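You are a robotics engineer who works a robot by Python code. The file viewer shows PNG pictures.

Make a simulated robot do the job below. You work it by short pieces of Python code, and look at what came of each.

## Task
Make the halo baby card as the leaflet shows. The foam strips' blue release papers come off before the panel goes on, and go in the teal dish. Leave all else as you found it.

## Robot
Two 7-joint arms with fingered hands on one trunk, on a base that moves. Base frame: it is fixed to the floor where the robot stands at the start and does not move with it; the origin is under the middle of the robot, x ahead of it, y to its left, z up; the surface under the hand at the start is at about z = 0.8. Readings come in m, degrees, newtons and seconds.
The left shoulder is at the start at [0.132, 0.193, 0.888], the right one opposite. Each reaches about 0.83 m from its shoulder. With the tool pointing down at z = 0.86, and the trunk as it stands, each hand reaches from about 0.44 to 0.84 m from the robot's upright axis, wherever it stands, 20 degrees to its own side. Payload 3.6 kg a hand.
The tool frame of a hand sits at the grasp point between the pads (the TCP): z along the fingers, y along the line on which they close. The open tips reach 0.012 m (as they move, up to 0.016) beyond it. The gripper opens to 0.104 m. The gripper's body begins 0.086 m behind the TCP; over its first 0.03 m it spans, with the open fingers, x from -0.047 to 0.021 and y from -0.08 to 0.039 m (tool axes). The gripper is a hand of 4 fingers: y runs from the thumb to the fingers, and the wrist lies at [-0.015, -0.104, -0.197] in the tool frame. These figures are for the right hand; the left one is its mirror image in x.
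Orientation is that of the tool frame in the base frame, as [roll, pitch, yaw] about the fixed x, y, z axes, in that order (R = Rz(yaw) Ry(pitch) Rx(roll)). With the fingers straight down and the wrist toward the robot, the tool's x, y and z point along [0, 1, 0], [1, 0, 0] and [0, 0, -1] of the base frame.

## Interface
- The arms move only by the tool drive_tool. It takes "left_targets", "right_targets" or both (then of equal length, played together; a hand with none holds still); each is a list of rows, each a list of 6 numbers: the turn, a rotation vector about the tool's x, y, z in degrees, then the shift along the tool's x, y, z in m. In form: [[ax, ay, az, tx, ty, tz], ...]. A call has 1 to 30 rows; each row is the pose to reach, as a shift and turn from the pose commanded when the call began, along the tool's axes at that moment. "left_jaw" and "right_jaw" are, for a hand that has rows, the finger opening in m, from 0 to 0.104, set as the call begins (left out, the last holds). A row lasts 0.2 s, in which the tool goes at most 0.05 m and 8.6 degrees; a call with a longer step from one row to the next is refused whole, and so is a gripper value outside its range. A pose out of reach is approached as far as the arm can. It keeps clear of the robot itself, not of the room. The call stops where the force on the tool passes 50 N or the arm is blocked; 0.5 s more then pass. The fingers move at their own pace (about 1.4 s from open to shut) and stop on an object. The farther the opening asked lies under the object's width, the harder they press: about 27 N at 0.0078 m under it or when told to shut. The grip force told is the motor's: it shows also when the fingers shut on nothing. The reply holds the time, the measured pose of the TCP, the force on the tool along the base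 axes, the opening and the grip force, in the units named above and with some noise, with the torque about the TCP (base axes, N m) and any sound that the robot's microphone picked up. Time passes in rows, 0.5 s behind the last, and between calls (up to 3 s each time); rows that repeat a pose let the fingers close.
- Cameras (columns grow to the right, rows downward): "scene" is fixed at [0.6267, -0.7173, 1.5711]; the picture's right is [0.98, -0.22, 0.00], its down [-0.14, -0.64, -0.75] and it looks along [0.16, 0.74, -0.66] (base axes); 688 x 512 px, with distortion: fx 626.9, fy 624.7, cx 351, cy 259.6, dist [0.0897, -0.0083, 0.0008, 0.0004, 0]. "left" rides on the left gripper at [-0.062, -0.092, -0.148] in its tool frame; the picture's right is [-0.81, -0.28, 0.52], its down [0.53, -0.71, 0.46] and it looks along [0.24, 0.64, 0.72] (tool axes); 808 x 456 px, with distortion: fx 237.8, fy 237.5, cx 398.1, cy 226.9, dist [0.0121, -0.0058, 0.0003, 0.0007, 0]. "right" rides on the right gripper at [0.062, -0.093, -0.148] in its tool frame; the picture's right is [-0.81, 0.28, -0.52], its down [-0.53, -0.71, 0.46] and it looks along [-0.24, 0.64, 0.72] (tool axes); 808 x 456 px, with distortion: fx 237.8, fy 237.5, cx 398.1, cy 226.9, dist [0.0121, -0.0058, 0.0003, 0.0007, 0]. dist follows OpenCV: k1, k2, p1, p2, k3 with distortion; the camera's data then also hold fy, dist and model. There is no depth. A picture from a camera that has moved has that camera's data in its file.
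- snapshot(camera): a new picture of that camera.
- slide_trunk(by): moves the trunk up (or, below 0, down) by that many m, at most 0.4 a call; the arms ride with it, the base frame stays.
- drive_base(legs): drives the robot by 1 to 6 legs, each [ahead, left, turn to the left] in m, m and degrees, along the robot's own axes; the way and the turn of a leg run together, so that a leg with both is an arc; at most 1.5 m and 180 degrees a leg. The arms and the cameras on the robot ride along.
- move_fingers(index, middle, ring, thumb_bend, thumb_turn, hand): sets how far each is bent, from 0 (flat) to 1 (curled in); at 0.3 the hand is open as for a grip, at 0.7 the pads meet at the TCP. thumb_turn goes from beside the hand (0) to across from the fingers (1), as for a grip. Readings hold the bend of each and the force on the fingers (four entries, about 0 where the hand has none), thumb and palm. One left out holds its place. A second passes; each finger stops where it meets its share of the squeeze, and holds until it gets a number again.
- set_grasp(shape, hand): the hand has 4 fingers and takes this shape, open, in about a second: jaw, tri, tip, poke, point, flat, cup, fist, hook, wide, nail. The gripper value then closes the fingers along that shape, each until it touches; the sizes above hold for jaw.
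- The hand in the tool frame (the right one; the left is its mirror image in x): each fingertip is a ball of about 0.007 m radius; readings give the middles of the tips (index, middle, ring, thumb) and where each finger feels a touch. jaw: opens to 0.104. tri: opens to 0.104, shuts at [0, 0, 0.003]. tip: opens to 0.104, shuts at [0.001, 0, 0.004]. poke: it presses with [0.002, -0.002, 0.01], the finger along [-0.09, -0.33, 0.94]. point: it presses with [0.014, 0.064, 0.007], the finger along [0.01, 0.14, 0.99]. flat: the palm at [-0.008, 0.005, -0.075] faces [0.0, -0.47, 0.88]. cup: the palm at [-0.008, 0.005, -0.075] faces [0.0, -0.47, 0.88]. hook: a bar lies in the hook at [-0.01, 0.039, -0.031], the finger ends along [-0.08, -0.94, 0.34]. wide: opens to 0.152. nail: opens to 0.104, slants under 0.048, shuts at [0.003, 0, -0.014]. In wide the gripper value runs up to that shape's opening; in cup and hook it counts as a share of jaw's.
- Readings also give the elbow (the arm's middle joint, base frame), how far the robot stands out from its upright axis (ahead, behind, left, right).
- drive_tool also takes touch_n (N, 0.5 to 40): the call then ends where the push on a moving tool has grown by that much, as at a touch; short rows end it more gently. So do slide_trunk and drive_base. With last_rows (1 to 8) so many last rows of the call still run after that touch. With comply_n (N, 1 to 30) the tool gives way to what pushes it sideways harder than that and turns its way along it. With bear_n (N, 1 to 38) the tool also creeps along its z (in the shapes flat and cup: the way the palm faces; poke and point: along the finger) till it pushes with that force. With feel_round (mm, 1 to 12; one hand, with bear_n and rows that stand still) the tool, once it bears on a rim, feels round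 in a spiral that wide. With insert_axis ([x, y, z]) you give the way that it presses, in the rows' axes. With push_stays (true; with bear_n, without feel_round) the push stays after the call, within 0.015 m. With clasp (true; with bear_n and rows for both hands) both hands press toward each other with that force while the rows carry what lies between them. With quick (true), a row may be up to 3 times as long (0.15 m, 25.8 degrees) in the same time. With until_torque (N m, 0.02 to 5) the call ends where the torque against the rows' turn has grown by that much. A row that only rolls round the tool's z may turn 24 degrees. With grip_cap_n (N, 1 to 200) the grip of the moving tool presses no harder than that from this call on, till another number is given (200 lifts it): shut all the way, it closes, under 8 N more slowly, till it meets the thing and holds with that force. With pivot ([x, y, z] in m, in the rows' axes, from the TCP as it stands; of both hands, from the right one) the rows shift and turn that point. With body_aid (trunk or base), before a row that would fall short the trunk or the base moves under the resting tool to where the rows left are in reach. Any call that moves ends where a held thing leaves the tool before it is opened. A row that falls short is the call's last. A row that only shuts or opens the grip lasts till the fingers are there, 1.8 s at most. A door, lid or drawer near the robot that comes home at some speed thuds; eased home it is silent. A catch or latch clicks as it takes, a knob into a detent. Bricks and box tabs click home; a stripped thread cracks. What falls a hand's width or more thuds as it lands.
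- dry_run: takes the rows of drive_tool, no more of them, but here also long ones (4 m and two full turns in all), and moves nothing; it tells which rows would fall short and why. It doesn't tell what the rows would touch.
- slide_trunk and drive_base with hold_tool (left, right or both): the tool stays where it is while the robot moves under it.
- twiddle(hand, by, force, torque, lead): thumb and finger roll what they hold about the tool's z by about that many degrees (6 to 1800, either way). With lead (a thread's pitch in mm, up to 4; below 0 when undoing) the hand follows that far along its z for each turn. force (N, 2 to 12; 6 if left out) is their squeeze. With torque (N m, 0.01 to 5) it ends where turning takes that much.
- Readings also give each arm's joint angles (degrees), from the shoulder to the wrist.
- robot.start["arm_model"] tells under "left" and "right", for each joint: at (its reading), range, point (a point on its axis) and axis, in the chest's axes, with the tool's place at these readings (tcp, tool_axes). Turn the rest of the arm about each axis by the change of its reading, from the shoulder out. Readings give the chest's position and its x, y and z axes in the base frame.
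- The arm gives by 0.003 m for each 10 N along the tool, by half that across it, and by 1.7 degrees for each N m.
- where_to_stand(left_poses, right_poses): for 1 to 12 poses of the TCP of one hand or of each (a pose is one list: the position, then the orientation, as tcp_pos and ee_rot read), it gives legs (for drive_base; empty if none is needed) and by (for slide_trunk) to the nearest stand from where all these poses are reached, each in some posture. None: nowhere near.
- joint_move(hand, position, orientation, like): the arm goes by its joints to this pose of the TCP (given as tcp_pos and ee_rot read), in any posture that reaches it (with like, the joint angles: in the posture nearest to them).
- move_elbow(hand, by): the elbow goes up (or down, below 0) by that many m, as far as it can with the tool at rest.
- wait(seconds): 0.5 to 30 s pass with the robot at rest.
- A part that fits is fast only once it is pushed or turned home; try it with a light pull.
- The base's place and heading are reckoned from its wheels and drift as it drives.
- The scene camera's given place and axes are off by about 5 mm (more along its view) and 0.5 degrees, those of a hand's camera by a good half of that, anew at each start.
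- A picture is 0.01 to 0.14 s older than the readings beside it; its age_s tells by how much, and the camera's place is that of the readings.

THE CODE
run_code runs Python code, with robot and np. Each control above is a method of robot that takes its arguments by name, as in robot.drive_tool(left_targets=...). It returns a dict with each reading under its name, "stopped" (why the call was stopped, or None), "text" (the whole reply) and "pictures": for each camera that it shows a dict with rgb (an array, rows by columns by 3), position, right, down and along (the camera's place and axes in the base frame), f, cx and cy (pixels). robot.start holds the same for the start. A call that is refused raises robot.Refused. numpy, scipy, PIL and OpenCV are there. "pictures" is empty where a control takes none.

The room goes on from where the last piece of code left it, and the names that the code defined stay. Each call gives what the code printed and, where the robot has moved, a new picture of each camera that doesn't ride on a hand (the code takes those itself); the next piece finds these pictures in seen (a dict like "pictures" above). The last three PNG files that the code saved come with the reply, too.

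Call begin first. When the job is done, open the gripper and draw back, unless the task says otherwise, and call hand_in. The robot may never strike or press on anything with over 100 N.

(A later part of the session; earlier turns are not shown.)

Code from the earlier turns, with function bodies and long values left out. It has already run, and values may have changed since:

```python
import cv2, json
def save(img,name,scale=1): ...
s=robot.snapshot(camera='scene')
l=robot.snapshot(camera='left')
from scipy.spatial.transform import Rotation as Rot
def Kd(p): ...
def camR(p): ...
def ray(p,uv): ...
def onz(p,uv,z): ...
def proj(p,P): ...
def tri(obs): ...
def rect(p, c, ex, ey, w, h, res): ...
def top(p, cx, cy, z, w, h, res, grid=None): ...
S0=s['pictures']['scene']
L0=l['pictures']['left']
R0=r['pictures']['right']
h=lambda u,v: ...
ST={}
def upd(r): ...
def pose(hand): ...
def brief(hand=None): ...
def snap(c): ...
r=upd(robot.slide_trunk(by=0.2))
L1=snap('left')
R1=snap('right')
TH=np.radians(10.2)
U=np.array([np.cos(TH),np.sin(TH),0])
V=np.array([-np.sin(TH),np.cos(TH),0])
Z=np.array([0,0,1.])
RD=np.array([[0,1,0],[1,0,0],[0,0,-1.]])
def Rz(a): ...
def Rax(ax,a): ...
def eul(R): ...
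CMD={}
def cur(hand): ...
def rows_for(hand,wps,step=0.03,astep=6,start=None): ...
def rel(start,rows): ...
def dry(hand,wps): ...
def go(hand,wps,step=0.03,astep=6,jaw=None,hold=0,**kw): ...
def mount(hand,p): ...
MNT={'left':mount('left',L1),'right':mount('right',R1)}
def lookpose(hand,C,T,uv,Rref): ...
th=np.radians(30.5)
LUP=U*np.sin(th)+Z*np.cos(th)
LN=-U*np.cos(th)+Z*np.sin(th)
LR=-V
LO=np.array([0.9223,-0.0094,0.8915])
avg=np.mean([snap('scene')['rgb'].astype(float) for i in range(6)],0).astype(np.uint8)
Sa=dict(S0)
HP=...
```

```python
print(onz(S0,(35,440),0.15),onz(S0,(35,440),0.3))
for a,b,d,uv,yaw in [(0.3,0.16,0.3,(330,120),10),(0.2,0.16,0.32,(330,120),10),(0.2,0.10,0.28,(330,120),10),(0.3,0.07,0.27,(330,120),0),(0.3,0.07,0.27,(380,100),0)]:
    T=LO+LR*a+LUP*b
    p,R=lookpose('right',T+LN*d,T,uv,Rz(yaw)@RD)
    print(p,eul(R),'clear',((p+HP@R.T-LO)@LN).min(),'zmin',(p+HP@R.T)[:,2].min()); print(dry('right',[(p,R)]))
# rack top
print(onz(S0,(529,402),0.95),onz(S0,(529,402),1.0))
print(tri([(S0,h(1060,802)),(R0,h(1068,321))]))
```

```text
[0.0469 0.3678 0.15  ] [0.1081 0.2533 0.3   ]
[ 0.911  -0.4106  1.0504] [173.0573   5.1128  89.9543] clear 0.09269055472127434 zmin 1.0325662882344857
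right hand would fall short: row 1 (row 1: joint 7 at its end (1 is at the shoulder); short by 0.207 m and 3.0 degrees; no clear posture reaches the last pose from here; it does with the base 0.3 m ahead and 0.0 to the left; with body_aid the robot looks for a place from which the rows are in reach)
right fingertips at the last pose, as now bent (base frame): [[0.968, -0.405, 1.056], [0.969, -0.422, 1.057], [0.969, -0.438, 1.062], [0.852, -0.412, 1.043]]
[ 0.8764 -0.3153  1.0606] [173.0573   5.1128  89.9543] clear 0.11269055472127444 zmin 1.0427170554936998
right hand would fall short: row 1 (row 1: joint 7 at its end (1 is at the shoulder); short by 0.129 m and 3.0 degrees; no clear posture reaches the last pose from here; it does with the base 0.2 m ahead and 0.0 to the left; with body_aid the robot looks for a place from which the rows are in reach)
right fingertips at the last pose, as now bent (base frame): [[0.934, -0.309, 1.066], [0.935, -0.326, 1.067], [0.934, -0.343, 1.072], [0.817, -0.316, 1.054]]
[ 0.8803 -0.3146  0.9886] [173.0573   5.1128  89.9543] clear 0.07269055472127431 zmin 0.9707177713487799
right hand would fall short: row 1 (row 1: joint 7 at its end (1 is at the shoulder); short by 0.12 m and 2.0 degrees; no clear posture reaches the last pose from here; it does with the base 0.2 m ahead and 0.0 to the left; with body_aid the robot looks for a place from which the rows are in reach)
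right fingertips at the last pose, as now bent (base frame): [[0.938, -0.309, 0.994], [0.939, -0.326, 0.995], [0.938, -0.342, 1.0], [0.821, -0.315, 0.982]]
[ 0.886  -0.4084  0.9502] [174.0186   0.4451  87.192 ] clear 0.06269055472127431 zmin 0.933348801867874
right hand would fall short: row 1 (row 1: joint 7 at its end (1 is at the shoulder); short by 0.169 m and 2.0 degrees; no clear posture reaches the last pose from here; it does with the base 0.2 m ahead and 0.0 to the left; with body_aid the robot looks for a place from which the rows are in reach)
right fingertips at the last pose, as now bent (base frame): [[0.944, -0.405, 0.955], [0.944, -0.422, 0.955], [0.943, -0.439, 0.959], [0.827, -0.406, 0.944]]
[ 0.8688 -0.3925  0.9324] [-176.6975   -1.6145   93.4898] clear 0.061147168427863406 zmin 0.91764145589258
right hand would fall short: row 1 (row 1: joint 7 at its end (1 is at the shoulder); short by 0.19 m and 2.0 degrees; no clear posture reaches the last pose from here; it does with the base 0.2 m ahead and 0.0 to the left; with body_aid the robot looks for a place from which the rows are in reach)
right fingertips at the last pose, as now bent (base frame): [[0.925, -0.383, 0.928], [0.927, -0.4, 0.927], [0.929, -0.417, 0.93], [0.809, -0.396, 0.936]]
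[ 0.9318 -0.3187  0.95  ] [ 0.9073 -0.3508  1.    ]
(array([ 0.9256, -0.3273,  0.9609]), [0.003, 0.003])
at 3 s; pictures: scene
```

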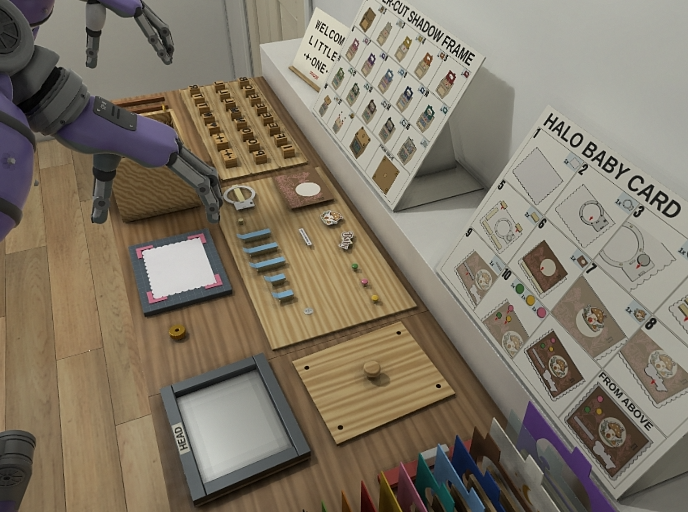

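```python
AM=robot.start['arm_model']
from scipy.optimize import least_squares
def fk(hand,q,chest=None):
    m=AM[hand]; R=np.eye(3); t=np.zeros(3); pts=[]
    for i in range(7):
        ax=np.array(m['axis'][i]); pt=np.array(m['point'][i]); pts.append(R@pt+t)
        Ri=Rax(ax,q[i]-m['at'][i]); t=t+R@(pt-Ri@pt); R=R@Ri
    p=R@np.array(m['tcp'])+t; Rt=R@np.array(m['tool_axes']).T
    cp,cR=chest or (np.array(ST['chest position']),np.array(ST['chest axes']).T)
    return cp+cR@p,cR@Rt,[cp+cR@x for x in pts]
p,R,pts=fk('right',ST['right_joint angles']); print(p,eul(R),pts)
p,R=lookpose('right',[0.42,-0.1,1.25],[0.25,0.05,0.2],(200,300),RD)
print(p,eul(R)); print(dry('right',[(p,R)]))
save(top(R1,0.2,0.1,0.0,1.6,1.2,0.002,0.2),'t.png')
save(top(L1,0.2,0.1,0.0,1.6,1.2,0.002,0.2),'t2.png')
```

```text
[ 0.5326 -0.1252  1.1586] [-179.6891    0.0544   90.0297] [array([ 0.0832, -0.1256,  1.095 ]), array([ 0.0832, -0.1936,  1.095 ]), array([ 0.1564, -0.2478,  1.1163]), array([ 0.3376, -0.3536,  1.1838]), array([ 0.3833, -0.2946,  1.2452]), array([ 0.4292, -0.1399,  1.3564]), array([ 0.4621, -0.14  ,  1.3123])]
[ 0.4683 -0.1685  1.083 ] [-162.6944    2.9842   93.5008]
every row is in reach
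right fingertips at the last pose, as now bent (base frame): [[0.522, -0.16, 1.064], [0.524, -0.177, 1.064], [0.526, -0.194, 1.069], [0.411, -0.171, 1.1]]
at 3 s; pictures: scene, t.png, t2.png
```

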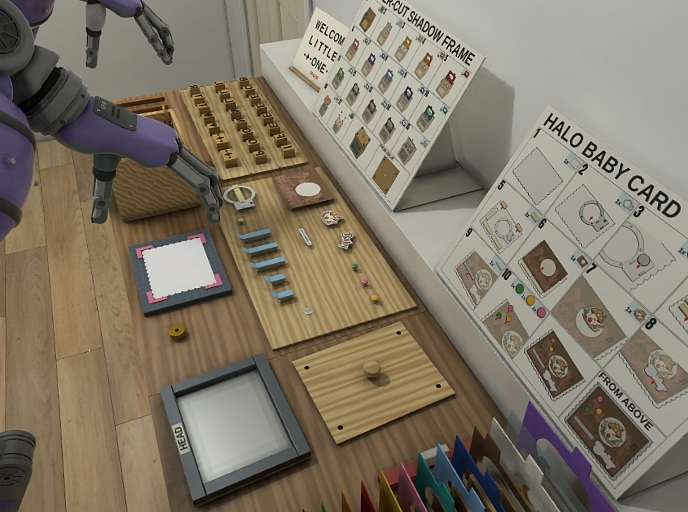

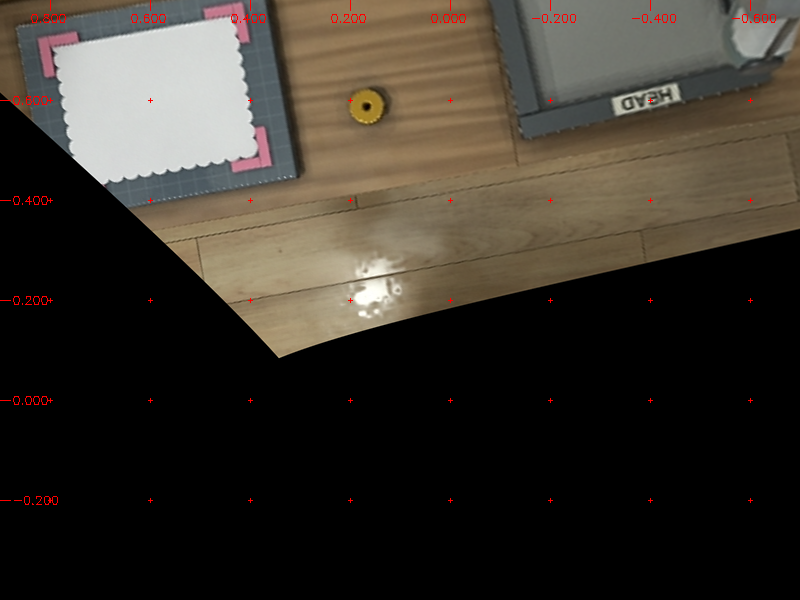

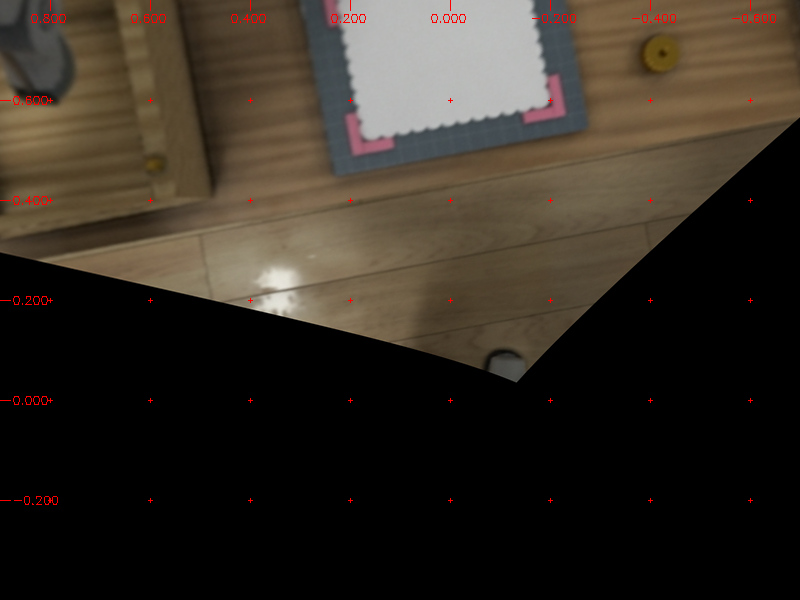

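```python
R=Rax([0,1,0],45)@RD
print(eul(R),R[:,2]); 
p=np.array([0.36,-0.17,1.05]); print(dry('right',[(p,R)]))
R=Rax([0,1,0],30)@RD
p=np.array([0.40,-0.17,1.05]); print(dry('right',[(p,R)]))
```

```text
[-135.    0.   90.] [-0.7071  0.     -0.7071]
every row is in reach
right fingertips at the last pose, as now bent (base frame): [[0.399, -0.163, 1.008], [0.398, -0.18, 1.007], [0.401, -0.197, 1.01], [0.316, -0.169, 1.092]]
every row is in reach
right fingertips at the last pose, as now bent (base frame): [[0.448, -0.164, 1.02], [0.449, -0.181, 1.019], [0.451, -0.198, 1.022], [0.347, -0.169, 1.079]]
at 3 s; pictures: scene
```

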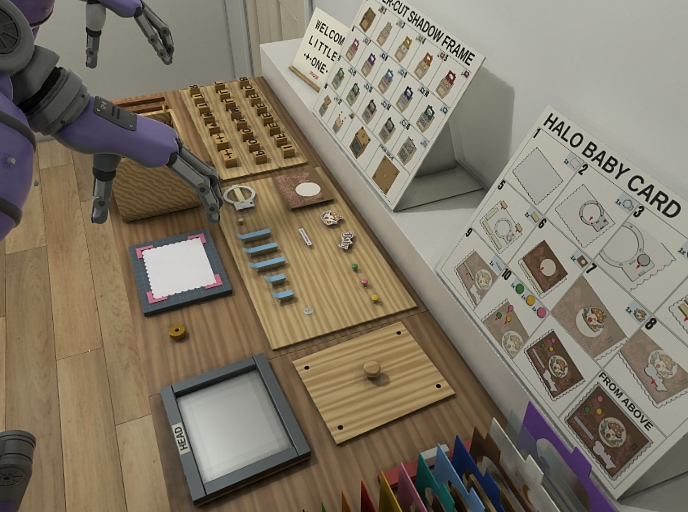

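```python
go('right',(np.array([0.34,-0.17,1.05]),Rax([0,1,0],45)@RD)); brief('right')
R2=snap('right'); save(R2['rgb'],'r.png',2)
```

```text
["right joints allow a turn about the tool's z of: [60.0, -80.0]"]
right pos [0.3379, -0.1691, 1.051] rot [-134.9, 0.0, 90.1] F [-0.5, 0.5, 0.2] w 0.1035 gf 0.1 ff [0.0, 0.0, 0.0, 0.0, 0.1, 0.0] q [143.5, 53.6, -80.8, 116.9, -58.8, 109.5, -109.8] elb [0.2752, -0.4248, 1.1696]
t 5.2 stopped None
at 5 s; pictures: scene, r.png
```

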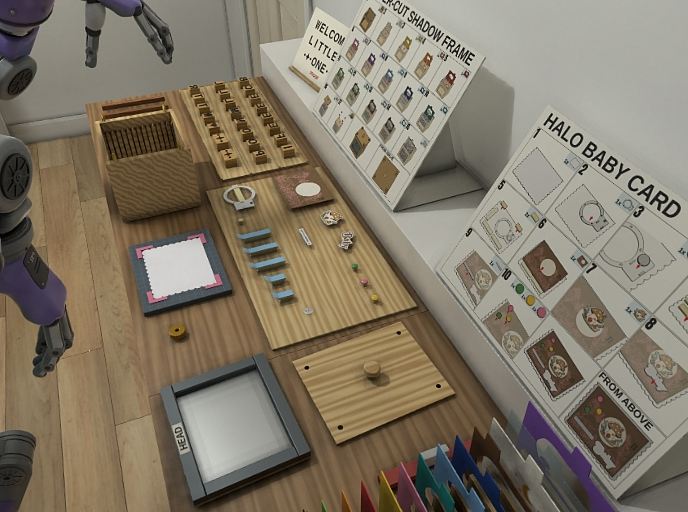

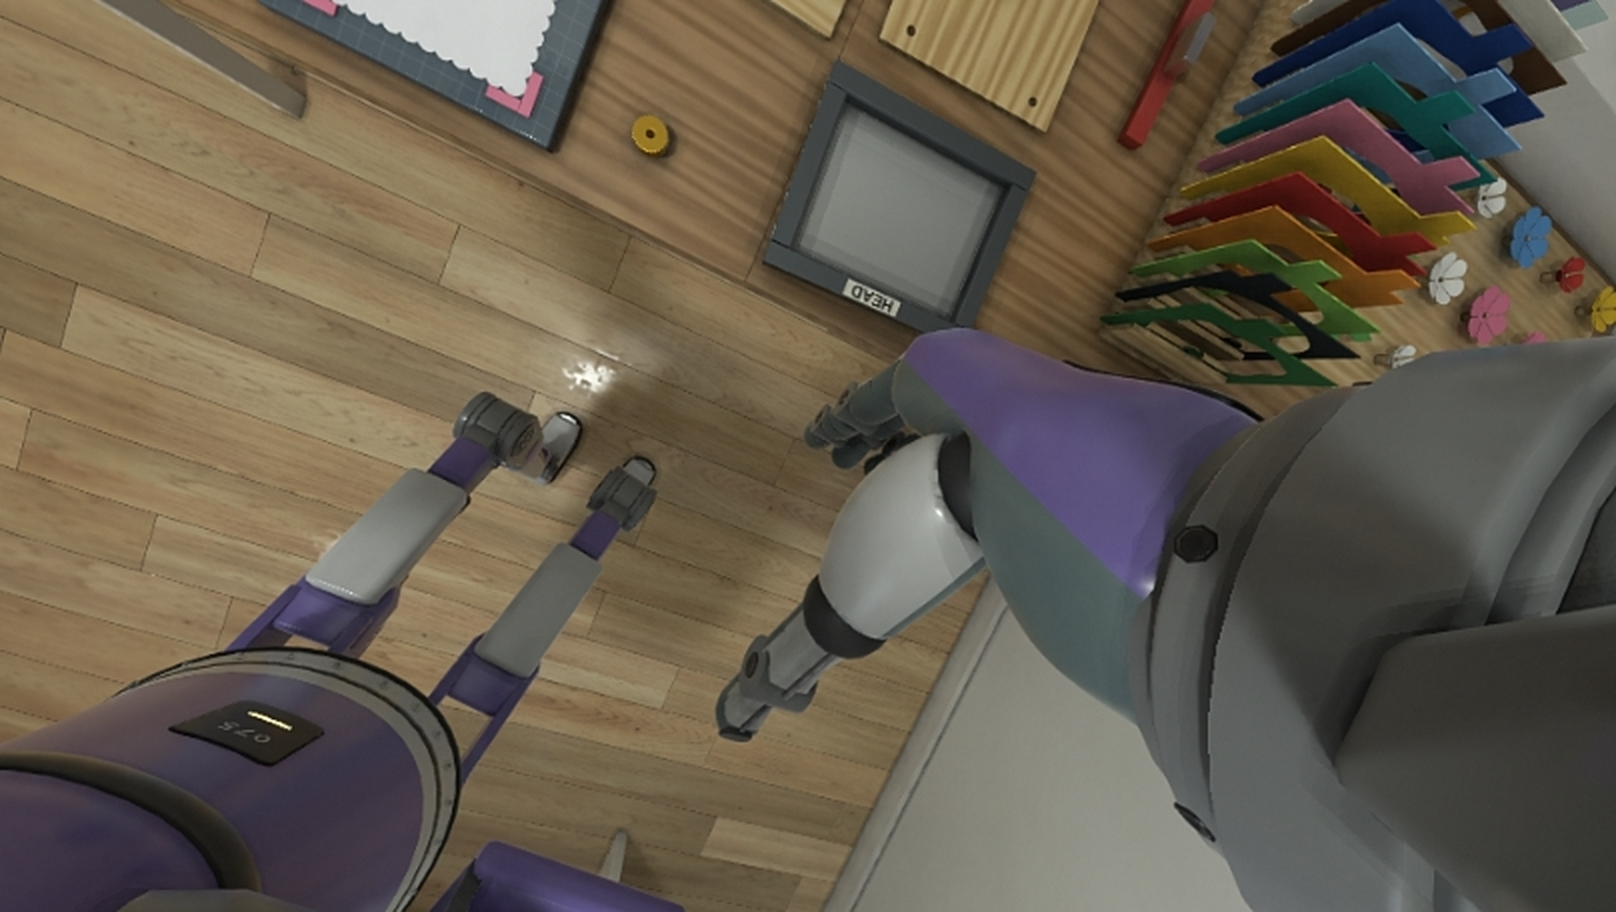

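```python
go('right',(np.array([0.50,-0.2,1.16]),RD))
r=upd(robot.drive_base(legs=[[0.2,0,0]])); CMD.clear(); print(r['text'])
for a,b,d,uv,yaw in [(0.3,0.22,0.24,(300,130),10),(0.12,0.22,0.24,(300,130),10),(0.3,0.12,0.26,(330,130),10)]:
    T=LO+LR*a+LUP*b
    p,R=lookpose('right',T+LN*d,T,uv,Rz(yaw)@RD)
    print(p,eul(R),'clear',((p+HP@R.T-LO)@LN).min(),'zmin',(p+HP@R.T)[:,2].min()); print(dry('right',[(p,R)]))
```

```text
["right joints allow a turn about the tool's z of: [50.0, -40.0]"]
clock: 9.4
left_tcp_pos: [0.6798, 0.3424, 1.1352]
left_ee_rot: [-180.0, 0.0, 89.7]
left_force: [-0.9, -0.7, 0.7]
left_torque: [0.01, 0.04, 0.02]
left_grip_width: 0.1037
left_grip_force: 0.0
left_shape: jaw
left_bend: [0.3, 0.3, 0.3, 0.3, 0.97]
left_finger forces: [0.1, 0.1, 0.1, 0.0, 0.1, 0.0]
left_fingertips: [[-0.0059, 0.0579, 0.0028], [0.0111, 0.0583, 0.0042], [0.027, 0.0591, -0.0004], [-0.0001, -0.0586, 0.0019]]
left_joint angles: [113.3, 60.9, -25.6, 105.0, 73.8, -115.0, 28.2]
left_elbow: [0.4459, 0.4559, 1.0895]
right_tcp_pos: [0.6974, -0.2024, 1.1602]
right_ee_rot: [-179.9, 0.2, 89.8]
right_force: [0.4, 0.0, 0.2]
right_torque: [0.03, -0.04, 0.01]
right_grip_width: 0.1035
right_grip_force: 0.0
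right_shape: jaw
right_bend: [0.3, 0.3, 0.3, 0.3, 0.97]
right_finger forces: [0.1, 0.1, 0.0, 0.1, 0.0, 0.0]
right_fingertips: [[0.0054, 0.0581, 0.0023], [-0.0111, 0.0593, 0.0044], [-0.0281, 0.0585, 0.0001], [0.0001, -0.0594, 0.0016]]
right_joint angles: [151.3, 52.1, -74.4, 105.5, -92.8, 99.9, -127.8]
right_elbow: [0.4665, -0.4203, 1.2036]
trunk travel left (down, up): [-0.325, 0.212]
robot x, y, heading: [0.1985, -0.0026, -0.3]
stands out: [0.575, 0.28, 0.535, 0.493]
chest position: [0.2655, -0.0002, 1.1045]
chest axes: [[0.8389, -0.0042, -0.5443], [0.005, 1.0, 0.0], [0.5443, -0.0028, 0.8389]]
[ 0.9995 -0.4054  1.0845] [167.4426   6.2265  86.1274] clear 0.03791016989123149 zmin 1.0605190135467721
right hand would fall short: row 1 (row 1: joint 7 at its end (1 is at the shoulder); short by 0.067 m and 3.0 degrees; no clear posture reaches the last pose from here; it does with the base 0.1 m ahead and 0.0 to the left; it does with the tool turned by [-2.0, -30.0, 3.0] degrees about the base axes; with body_aid the robot looks for a place from which the rows are in reach)
right fingertips at the last pose, as now bent (base frame): [[1.058, -0.401, 1.093], [1.058, -0.418, 1.094], [1.056, -0.435, 1.1], [0.943, -0.402, 1.07]]
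[ 0.9676 -0.2283  1.0845] [167.4426   6.2265  86.1274] clear 0.037910169891231534 zmin 1.0605190135467721
every row is in reach
right fingertips at the last pose, as now bent (base frame): [[1.026, -0.224, 1.094], [1.026, -0.241, 1.095], [1.024, -0.258, 1.1], [0.911, -0.225, 1.07]]
[ 0.9299 -0.4049  0.9981] [171.4014   4.5227  90.7681] clear 0.0501416560220469 zmin 0.9784095204604073
right hand would fall short: row 1 (row 1: joint 7 at its end (1 is at the shoulder); short by 0.013 m and 0.0 degrees; another posture of the arm reaches the last pose; with body_aid the robot looks for a place from which the rows are in reach)
right fingertips at the last pose, as now bent (base frame): [[0.988, -0.397, 1.003], [0.99, -0.414, 1.004], [0.99, -0.43, 1.009], [0.873, -0.405, 0.987]]
at 9 s; pictures: scene
```

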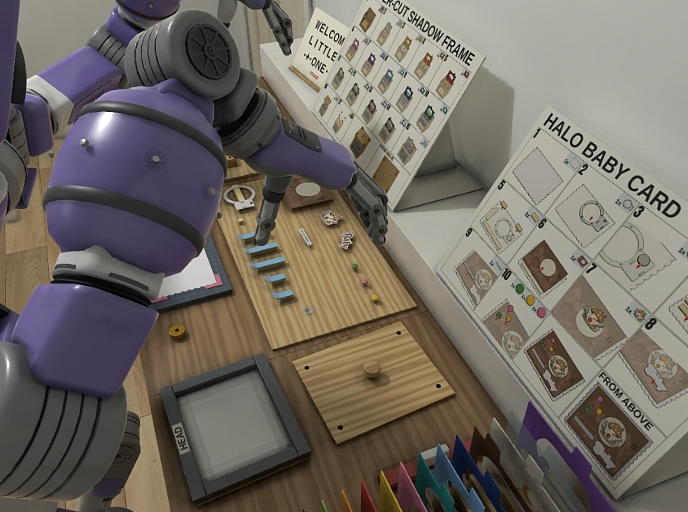

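```python
LV=[]
for a,b,d,uv,yaw in [(0.14,0.20,0.245,(300,130),10),(0.27,0.17,0.255,(300,130),-5)]:
    T=LO+LR*a+LUP*b
    p,R=lookpose('right',T+LN*d,T,uv,Rz(yaw)@RD)
    t=dry('right',[(p,R)]); print(p,eul(R),((p+HP@R.T-LO)@LN).min(),(p+HP@R.T)[:,2].min(),t)
    if 'every row' in t:
        go('right',(p,R),hold=2); LV.append(snap('right'))
save(LV[0]['rgb'],'r.png',2)
for i,P in enumerate(LV): save(rect(P,LO+LR*0.21+LUP*0.15,LR,-LUP,0.45,0.33,0.0003),'t%d.png'%i)
```

```text
[ 0.9569 -0.2505  1.0698] [167.4426   6.2265  86.1274] 0.042910169891231746 1.0458241221527451 every row is in reach
right fingertips at the last pose, as now bent (base frame): [[1.015, -0.246, 1.079], [1.015, -0.263, 1.08], [1.013, -0.28, 1.086], [0.901, -0.247, 1.055]]
["right joints allow a turn about the tool's z of: [60.0, -10.0]"]
[ 0.9472 -0.3752  1.0358] [169.5781  -1.0879  81.7278] 0.05291016989123166 1.0140655408913184 every row is in reach
right fingertips at the last pose, as now bent (base frame): [[1.006, -0.377, 1.043], [1.005, -0.394, 1.042], [1.001, -0.41, 1.046], [0.891, -0.366, 1.023]]
["right joints allow a turn about the tool's z of: [60.0, 0.0]"]
at 14 s; pictures: scene, r.png, t0.png, t1.png
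```

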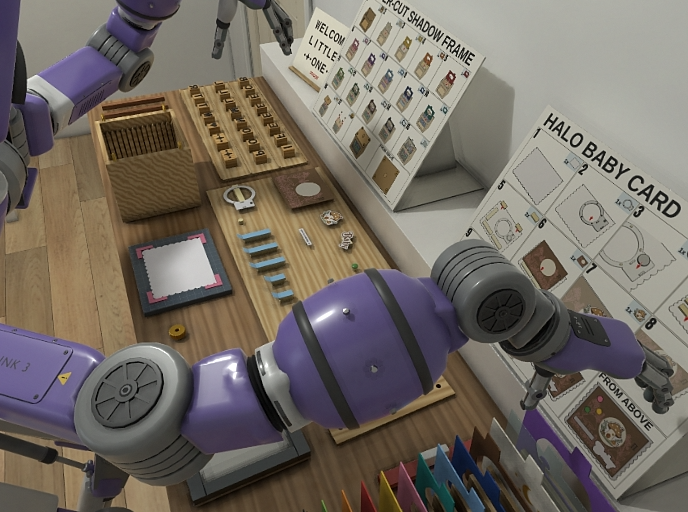

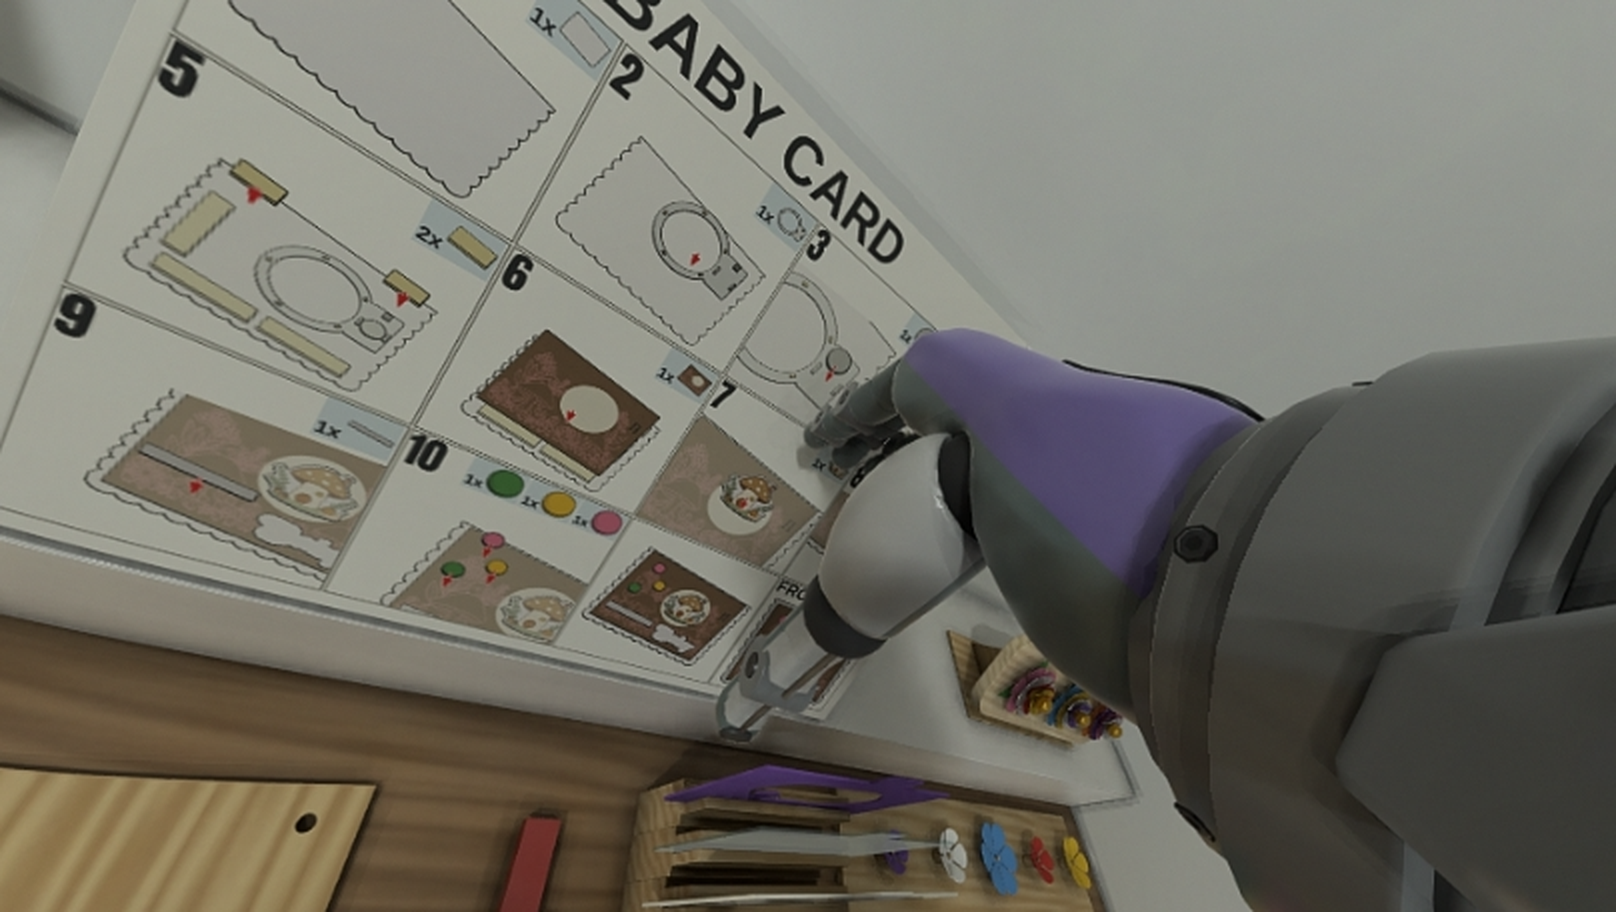

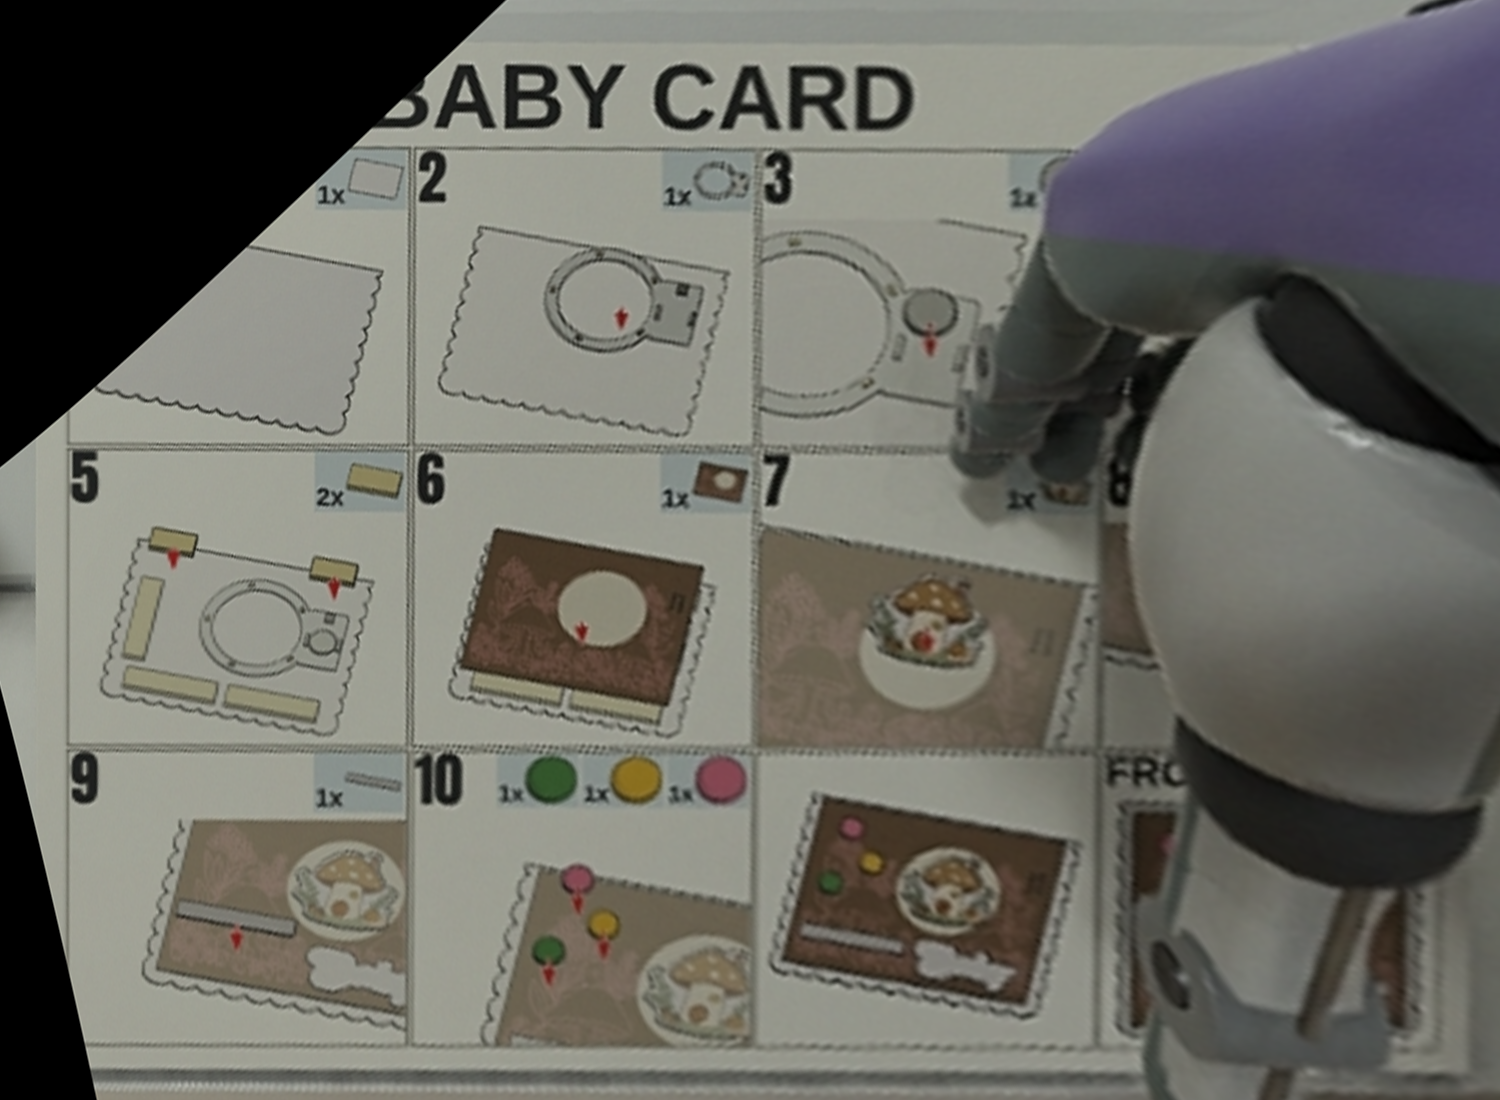

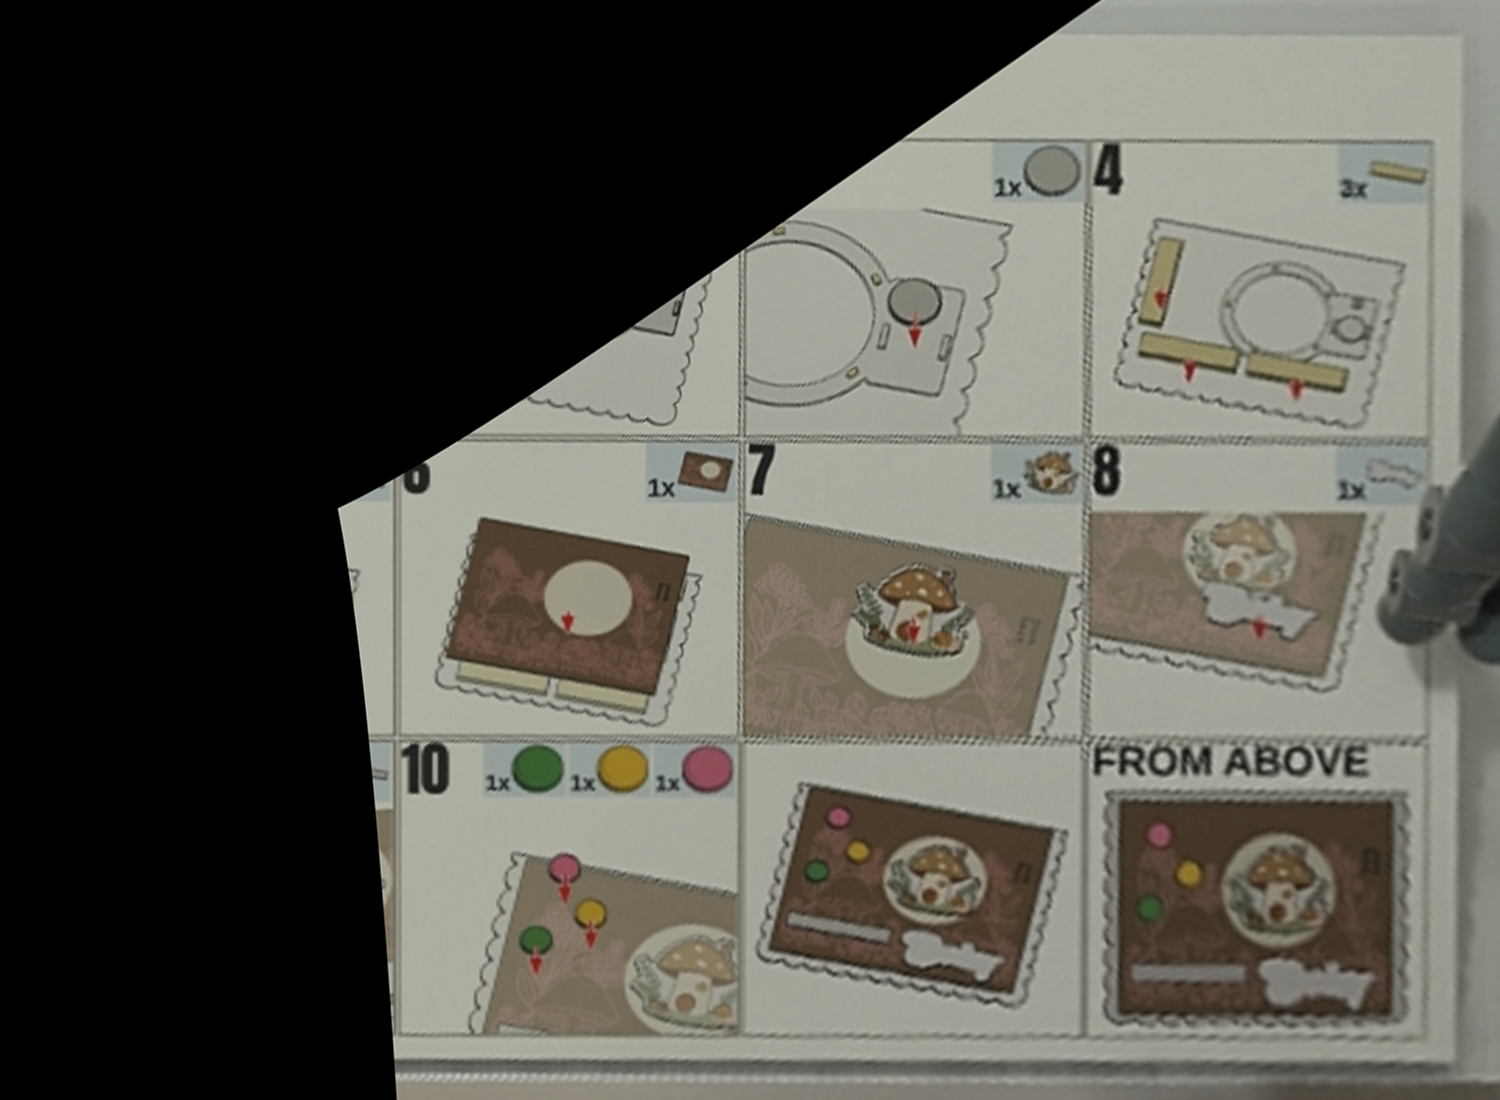

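```python
def burst(hand,n=6,amp=0.003):
    p,R=cur(hand); out=[]
    rng=np.random.default_rng(1)
    for i in range(n):
        go(hand,(p+rng.uniform(-amp,amp,3),R),hold=1); out.append(snap(hand))
    return out
import io,contextlib
def quiet(f,*a,**k):
    b=io.StringIO()
    with contextlib.redirect_stdout(b): r=f(*a,**k)
    for ln in b.getvalue().split('\n'):
        if ln and 'joints allow' not in ln: print(ln)
    return r
BR=quiet(burst,'right')
T=LO+LR*0.09+LUP*0.17
p,R=lookpose('right',T+LN*0.24,T,(300,130),Rz(10)@RD)
print(dry('right',[(p,R)]),((p+HP@R.T-LO)@LN).min())
go('right',(p,R),hold=2); BL=quiet(burst,'right')
def stack(ims,sharp=1.0):
    g=lambda im:cv2.GaussianBlur(cv2.cvtColor(im,cv2.COLOR_RGB2GRAY).astype(np.float32),(0,0),1.5)
    acc=[ims[0].astype(np.float32)]
    for im in ims[1:]:
        w=np.eye(2,3,dtype=np.float32)
        try:
            _,w=cv2.findTransformECC(g(ims[0]),g(im),w,cv2.MOTION_AFFINE,(3,100,1e-5))
            acc.append(cv2.warpAffine(im,w,im.shape[1::-1],flags=cv2.INTER_CUBIC|cv2.WARP_INVERSE_MAP,borderMode=cv2.BORDER_REPLICATE).astype(np.float32))
        except Exception as e: print('ecc fail')
    m=np.mean(acc,0); m=m+sharp*(m-cv2.GaussianBlur(m,(0,0),4))
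    return np.clip(m*1.3,0,255).astype(np.uint8)
def cell(B,a,b,w=0.11,hh=0.1,res=0.0001): return stack([rect(P,LO+LR*a+LUP*b,LR,-LUP,w,hh,res) for P in B])
C5=cell(BL,0.056,0.135); CA=cell(BR,0.362,0.048); C4=cell(BR,0.362,0.228)
save(C5,'t0.png');save(CA,'t1.png');save(C4,'t2.png')
```

```text
every row is in reach
right fingertips at the last pose, as now bent (base frame): [[0.996, -0.199, 1.05], [0.996, -0.216, 1.052], [0.994, -0.233, 1.057], [0.881, -0.2, 1.027]] 0.03791016989123161
["right joints allow a turn about the tool's z of: [70.0, -20.0]"]
at 22 s; pictures: scene, t0.png, t1.png, t2.png
```

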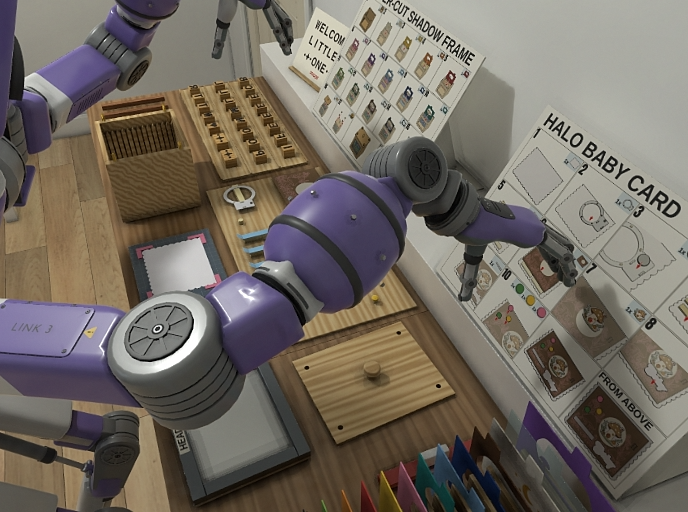

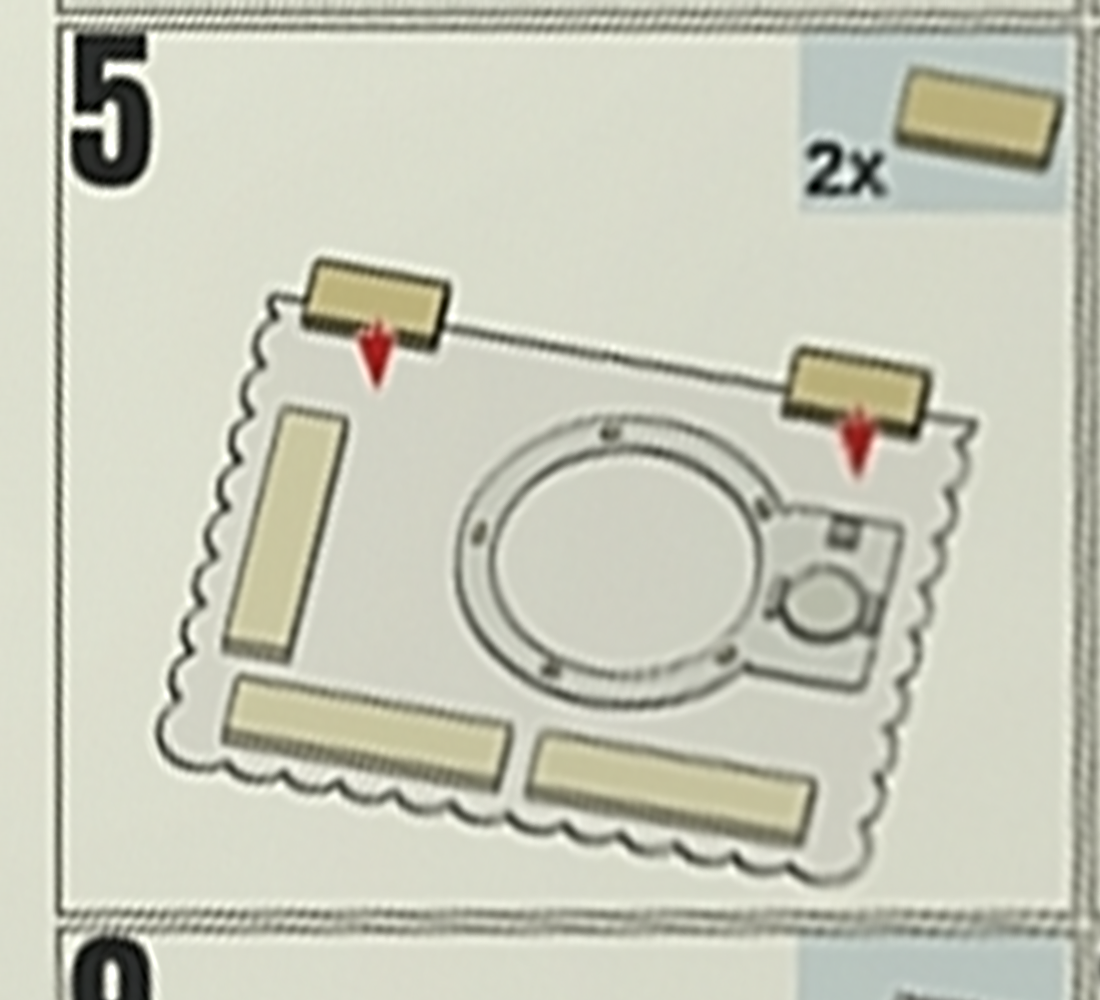

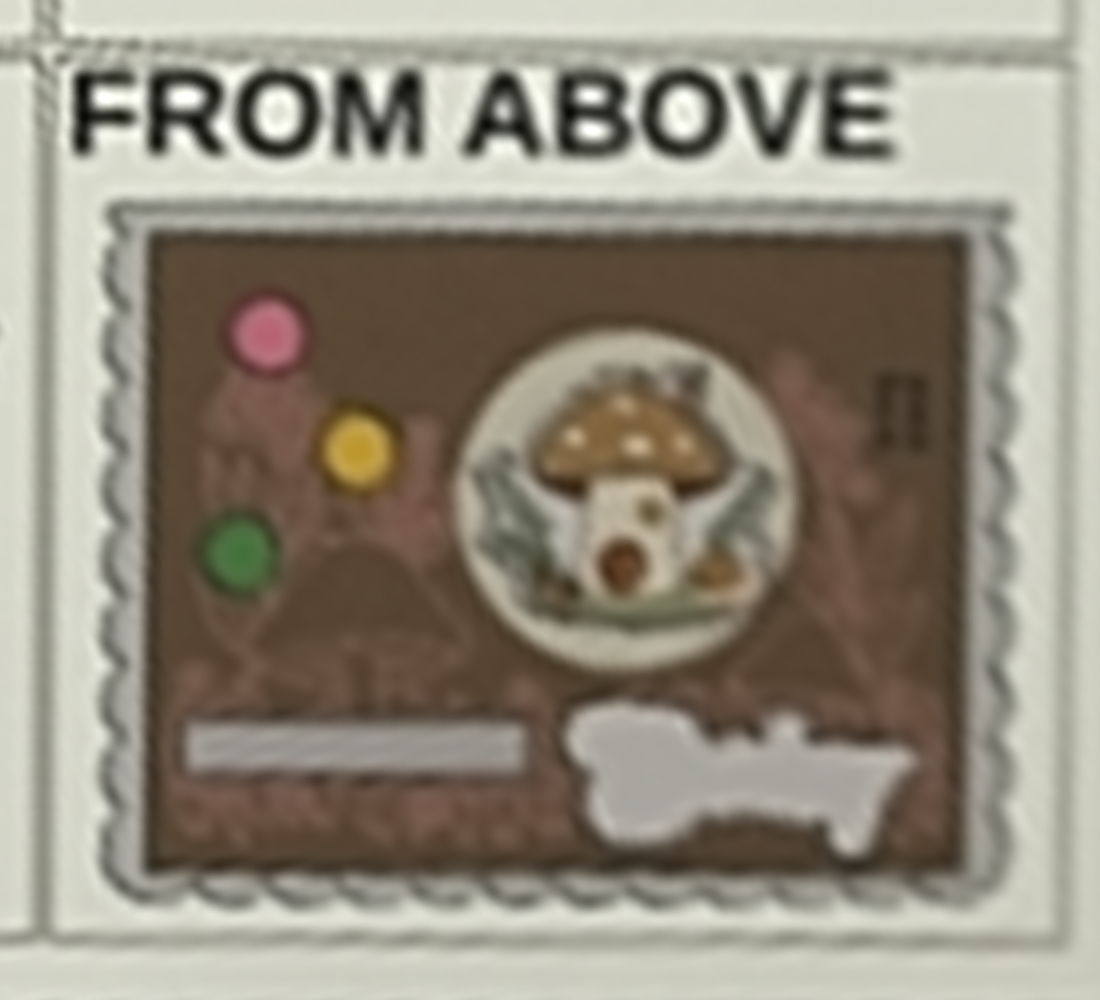

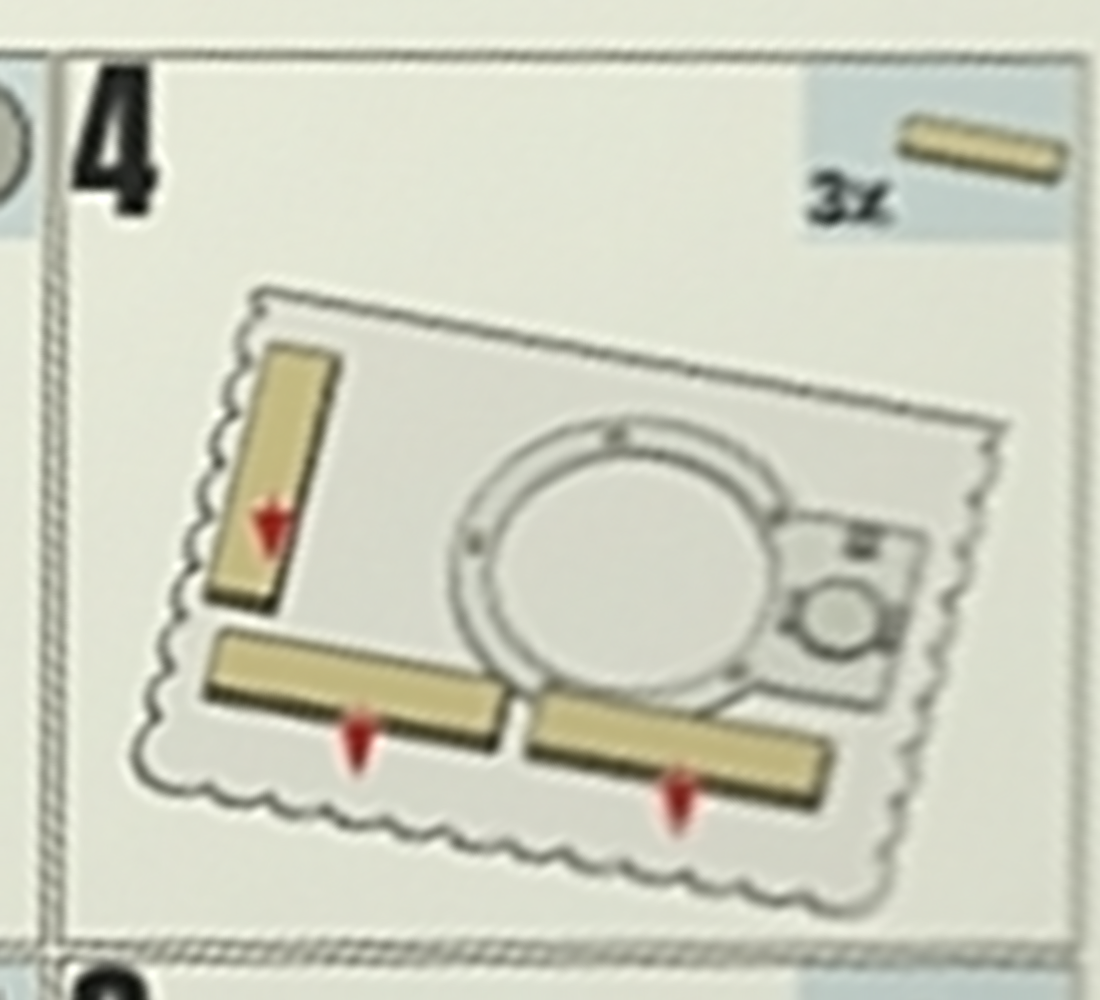

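```python
C2=cell(BL,0.16,0.225); C6=cell(BL,0.16,0.135); C3=cell(BR,0.26,0.228); CF=cell(BR,0.26,0.048)
save(np.vstack([np.hstack([C2,C3]),np.hstack([C6,CF])]),'t0.png',0.7)
go('right',[(np.array([0.85,-0.2,1.12]),RD),(np.array([0.70,-0.2,1.10]),RD)])
def drive_to(u,v,hd,**kw):
    x,y,h0=ST['robot x, y, heading']; T=u*U+v*V; d=Rz(-h0)@(T-np.array([x,y,0])); dh=hd-h0
    legs=[[float(d[0]),float(d[1]),0]]
    if abs(dh)>0.7: legs.append([0,0,float(dh)])
    r=upd(robot.drive_base(legs=legs,**kw)); CMD.clear(); print(r['stopped'],ST['robot x, y, heading']); return r
drive_to(0.08,0.12,10.2); brief()
for i in range(5):
    r=upd(robot.wait(seconds=0.5)); P=snap('right'); print(r['right_tcp_pos'],r['right_ee_rot'],P['position'],P['along'],r['right_force'])
```

```text
["right joints allow a turn about the tool's z of: [90.0, -40.0]"]
None [0.0564, 0.1362, 10.2]
left pos [0.4675, 0.5585, 1.1344] rot [179.9, 0.0, 99.9] F [0.2, -0.7, -1.0] w 0.1037 gf 0.0 ff [0.0, 0.0, 0.0, 0.0, 0.1, 0.1] q [112.0, 61.3, -25.4, 105.5, 73.8, -114.3, 28.4] elb [0.2159, 0.6326, 1.0934]
right pos [0.5846, 0.0296, 1.1005] rot [180.0, 0.0, 100.5] F [0.5, -0.3, -0.5] w 0.1035 gf 0.1 ff [0.0, 0.0, 0.0, 0.0, 0.0, 0.0] q [140.9, 56.0, -72.7, 114.4, -98.8, 95.5, -124.1] elb [0.3935, -0.2461, 1.1667]
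t 27.5 stopped None
[0.5847, 0.0295, 1.1004] [180.0, 0.0, 100.5] [0.4816 0.0748 1.2463] [ 0.6787 -0.1219 -0.7242] [0.2, 0.1, 0.9]
[0.5848, 0.0294, 1.1004] [180.0, 0.0, 100.5] [0.4817 0.0748 1.2463] [ 0.6787 -0.1219 -0.7242] [-0.2, 0.0, -1.0]
[0.5848, 0.0295, 1.1004] [180.0, 0.0, 100.5] [0.4817 0.0748 1.2463] [ 0.6787 -0.1219 -0.7242] [-0.4, 0.4, -0.2]
[0.5848, 0.0295, 1.1004] [180.0, 0.0, 100.5] [0.4817 0.0748 1.2463] [ 0.6787 -0.1219 -0.7242] [0.3, -0.4, 0.3]
[0.5848, 0.0295, 1.1004] [180.0, 0.0, 100.5] [0.4817 0.0748 1.2463] [ 0.6787 -0.1219 -0.7242] [0.2, -0.4, 0.2]
at 30 s; pictures: scene, t0.png
```

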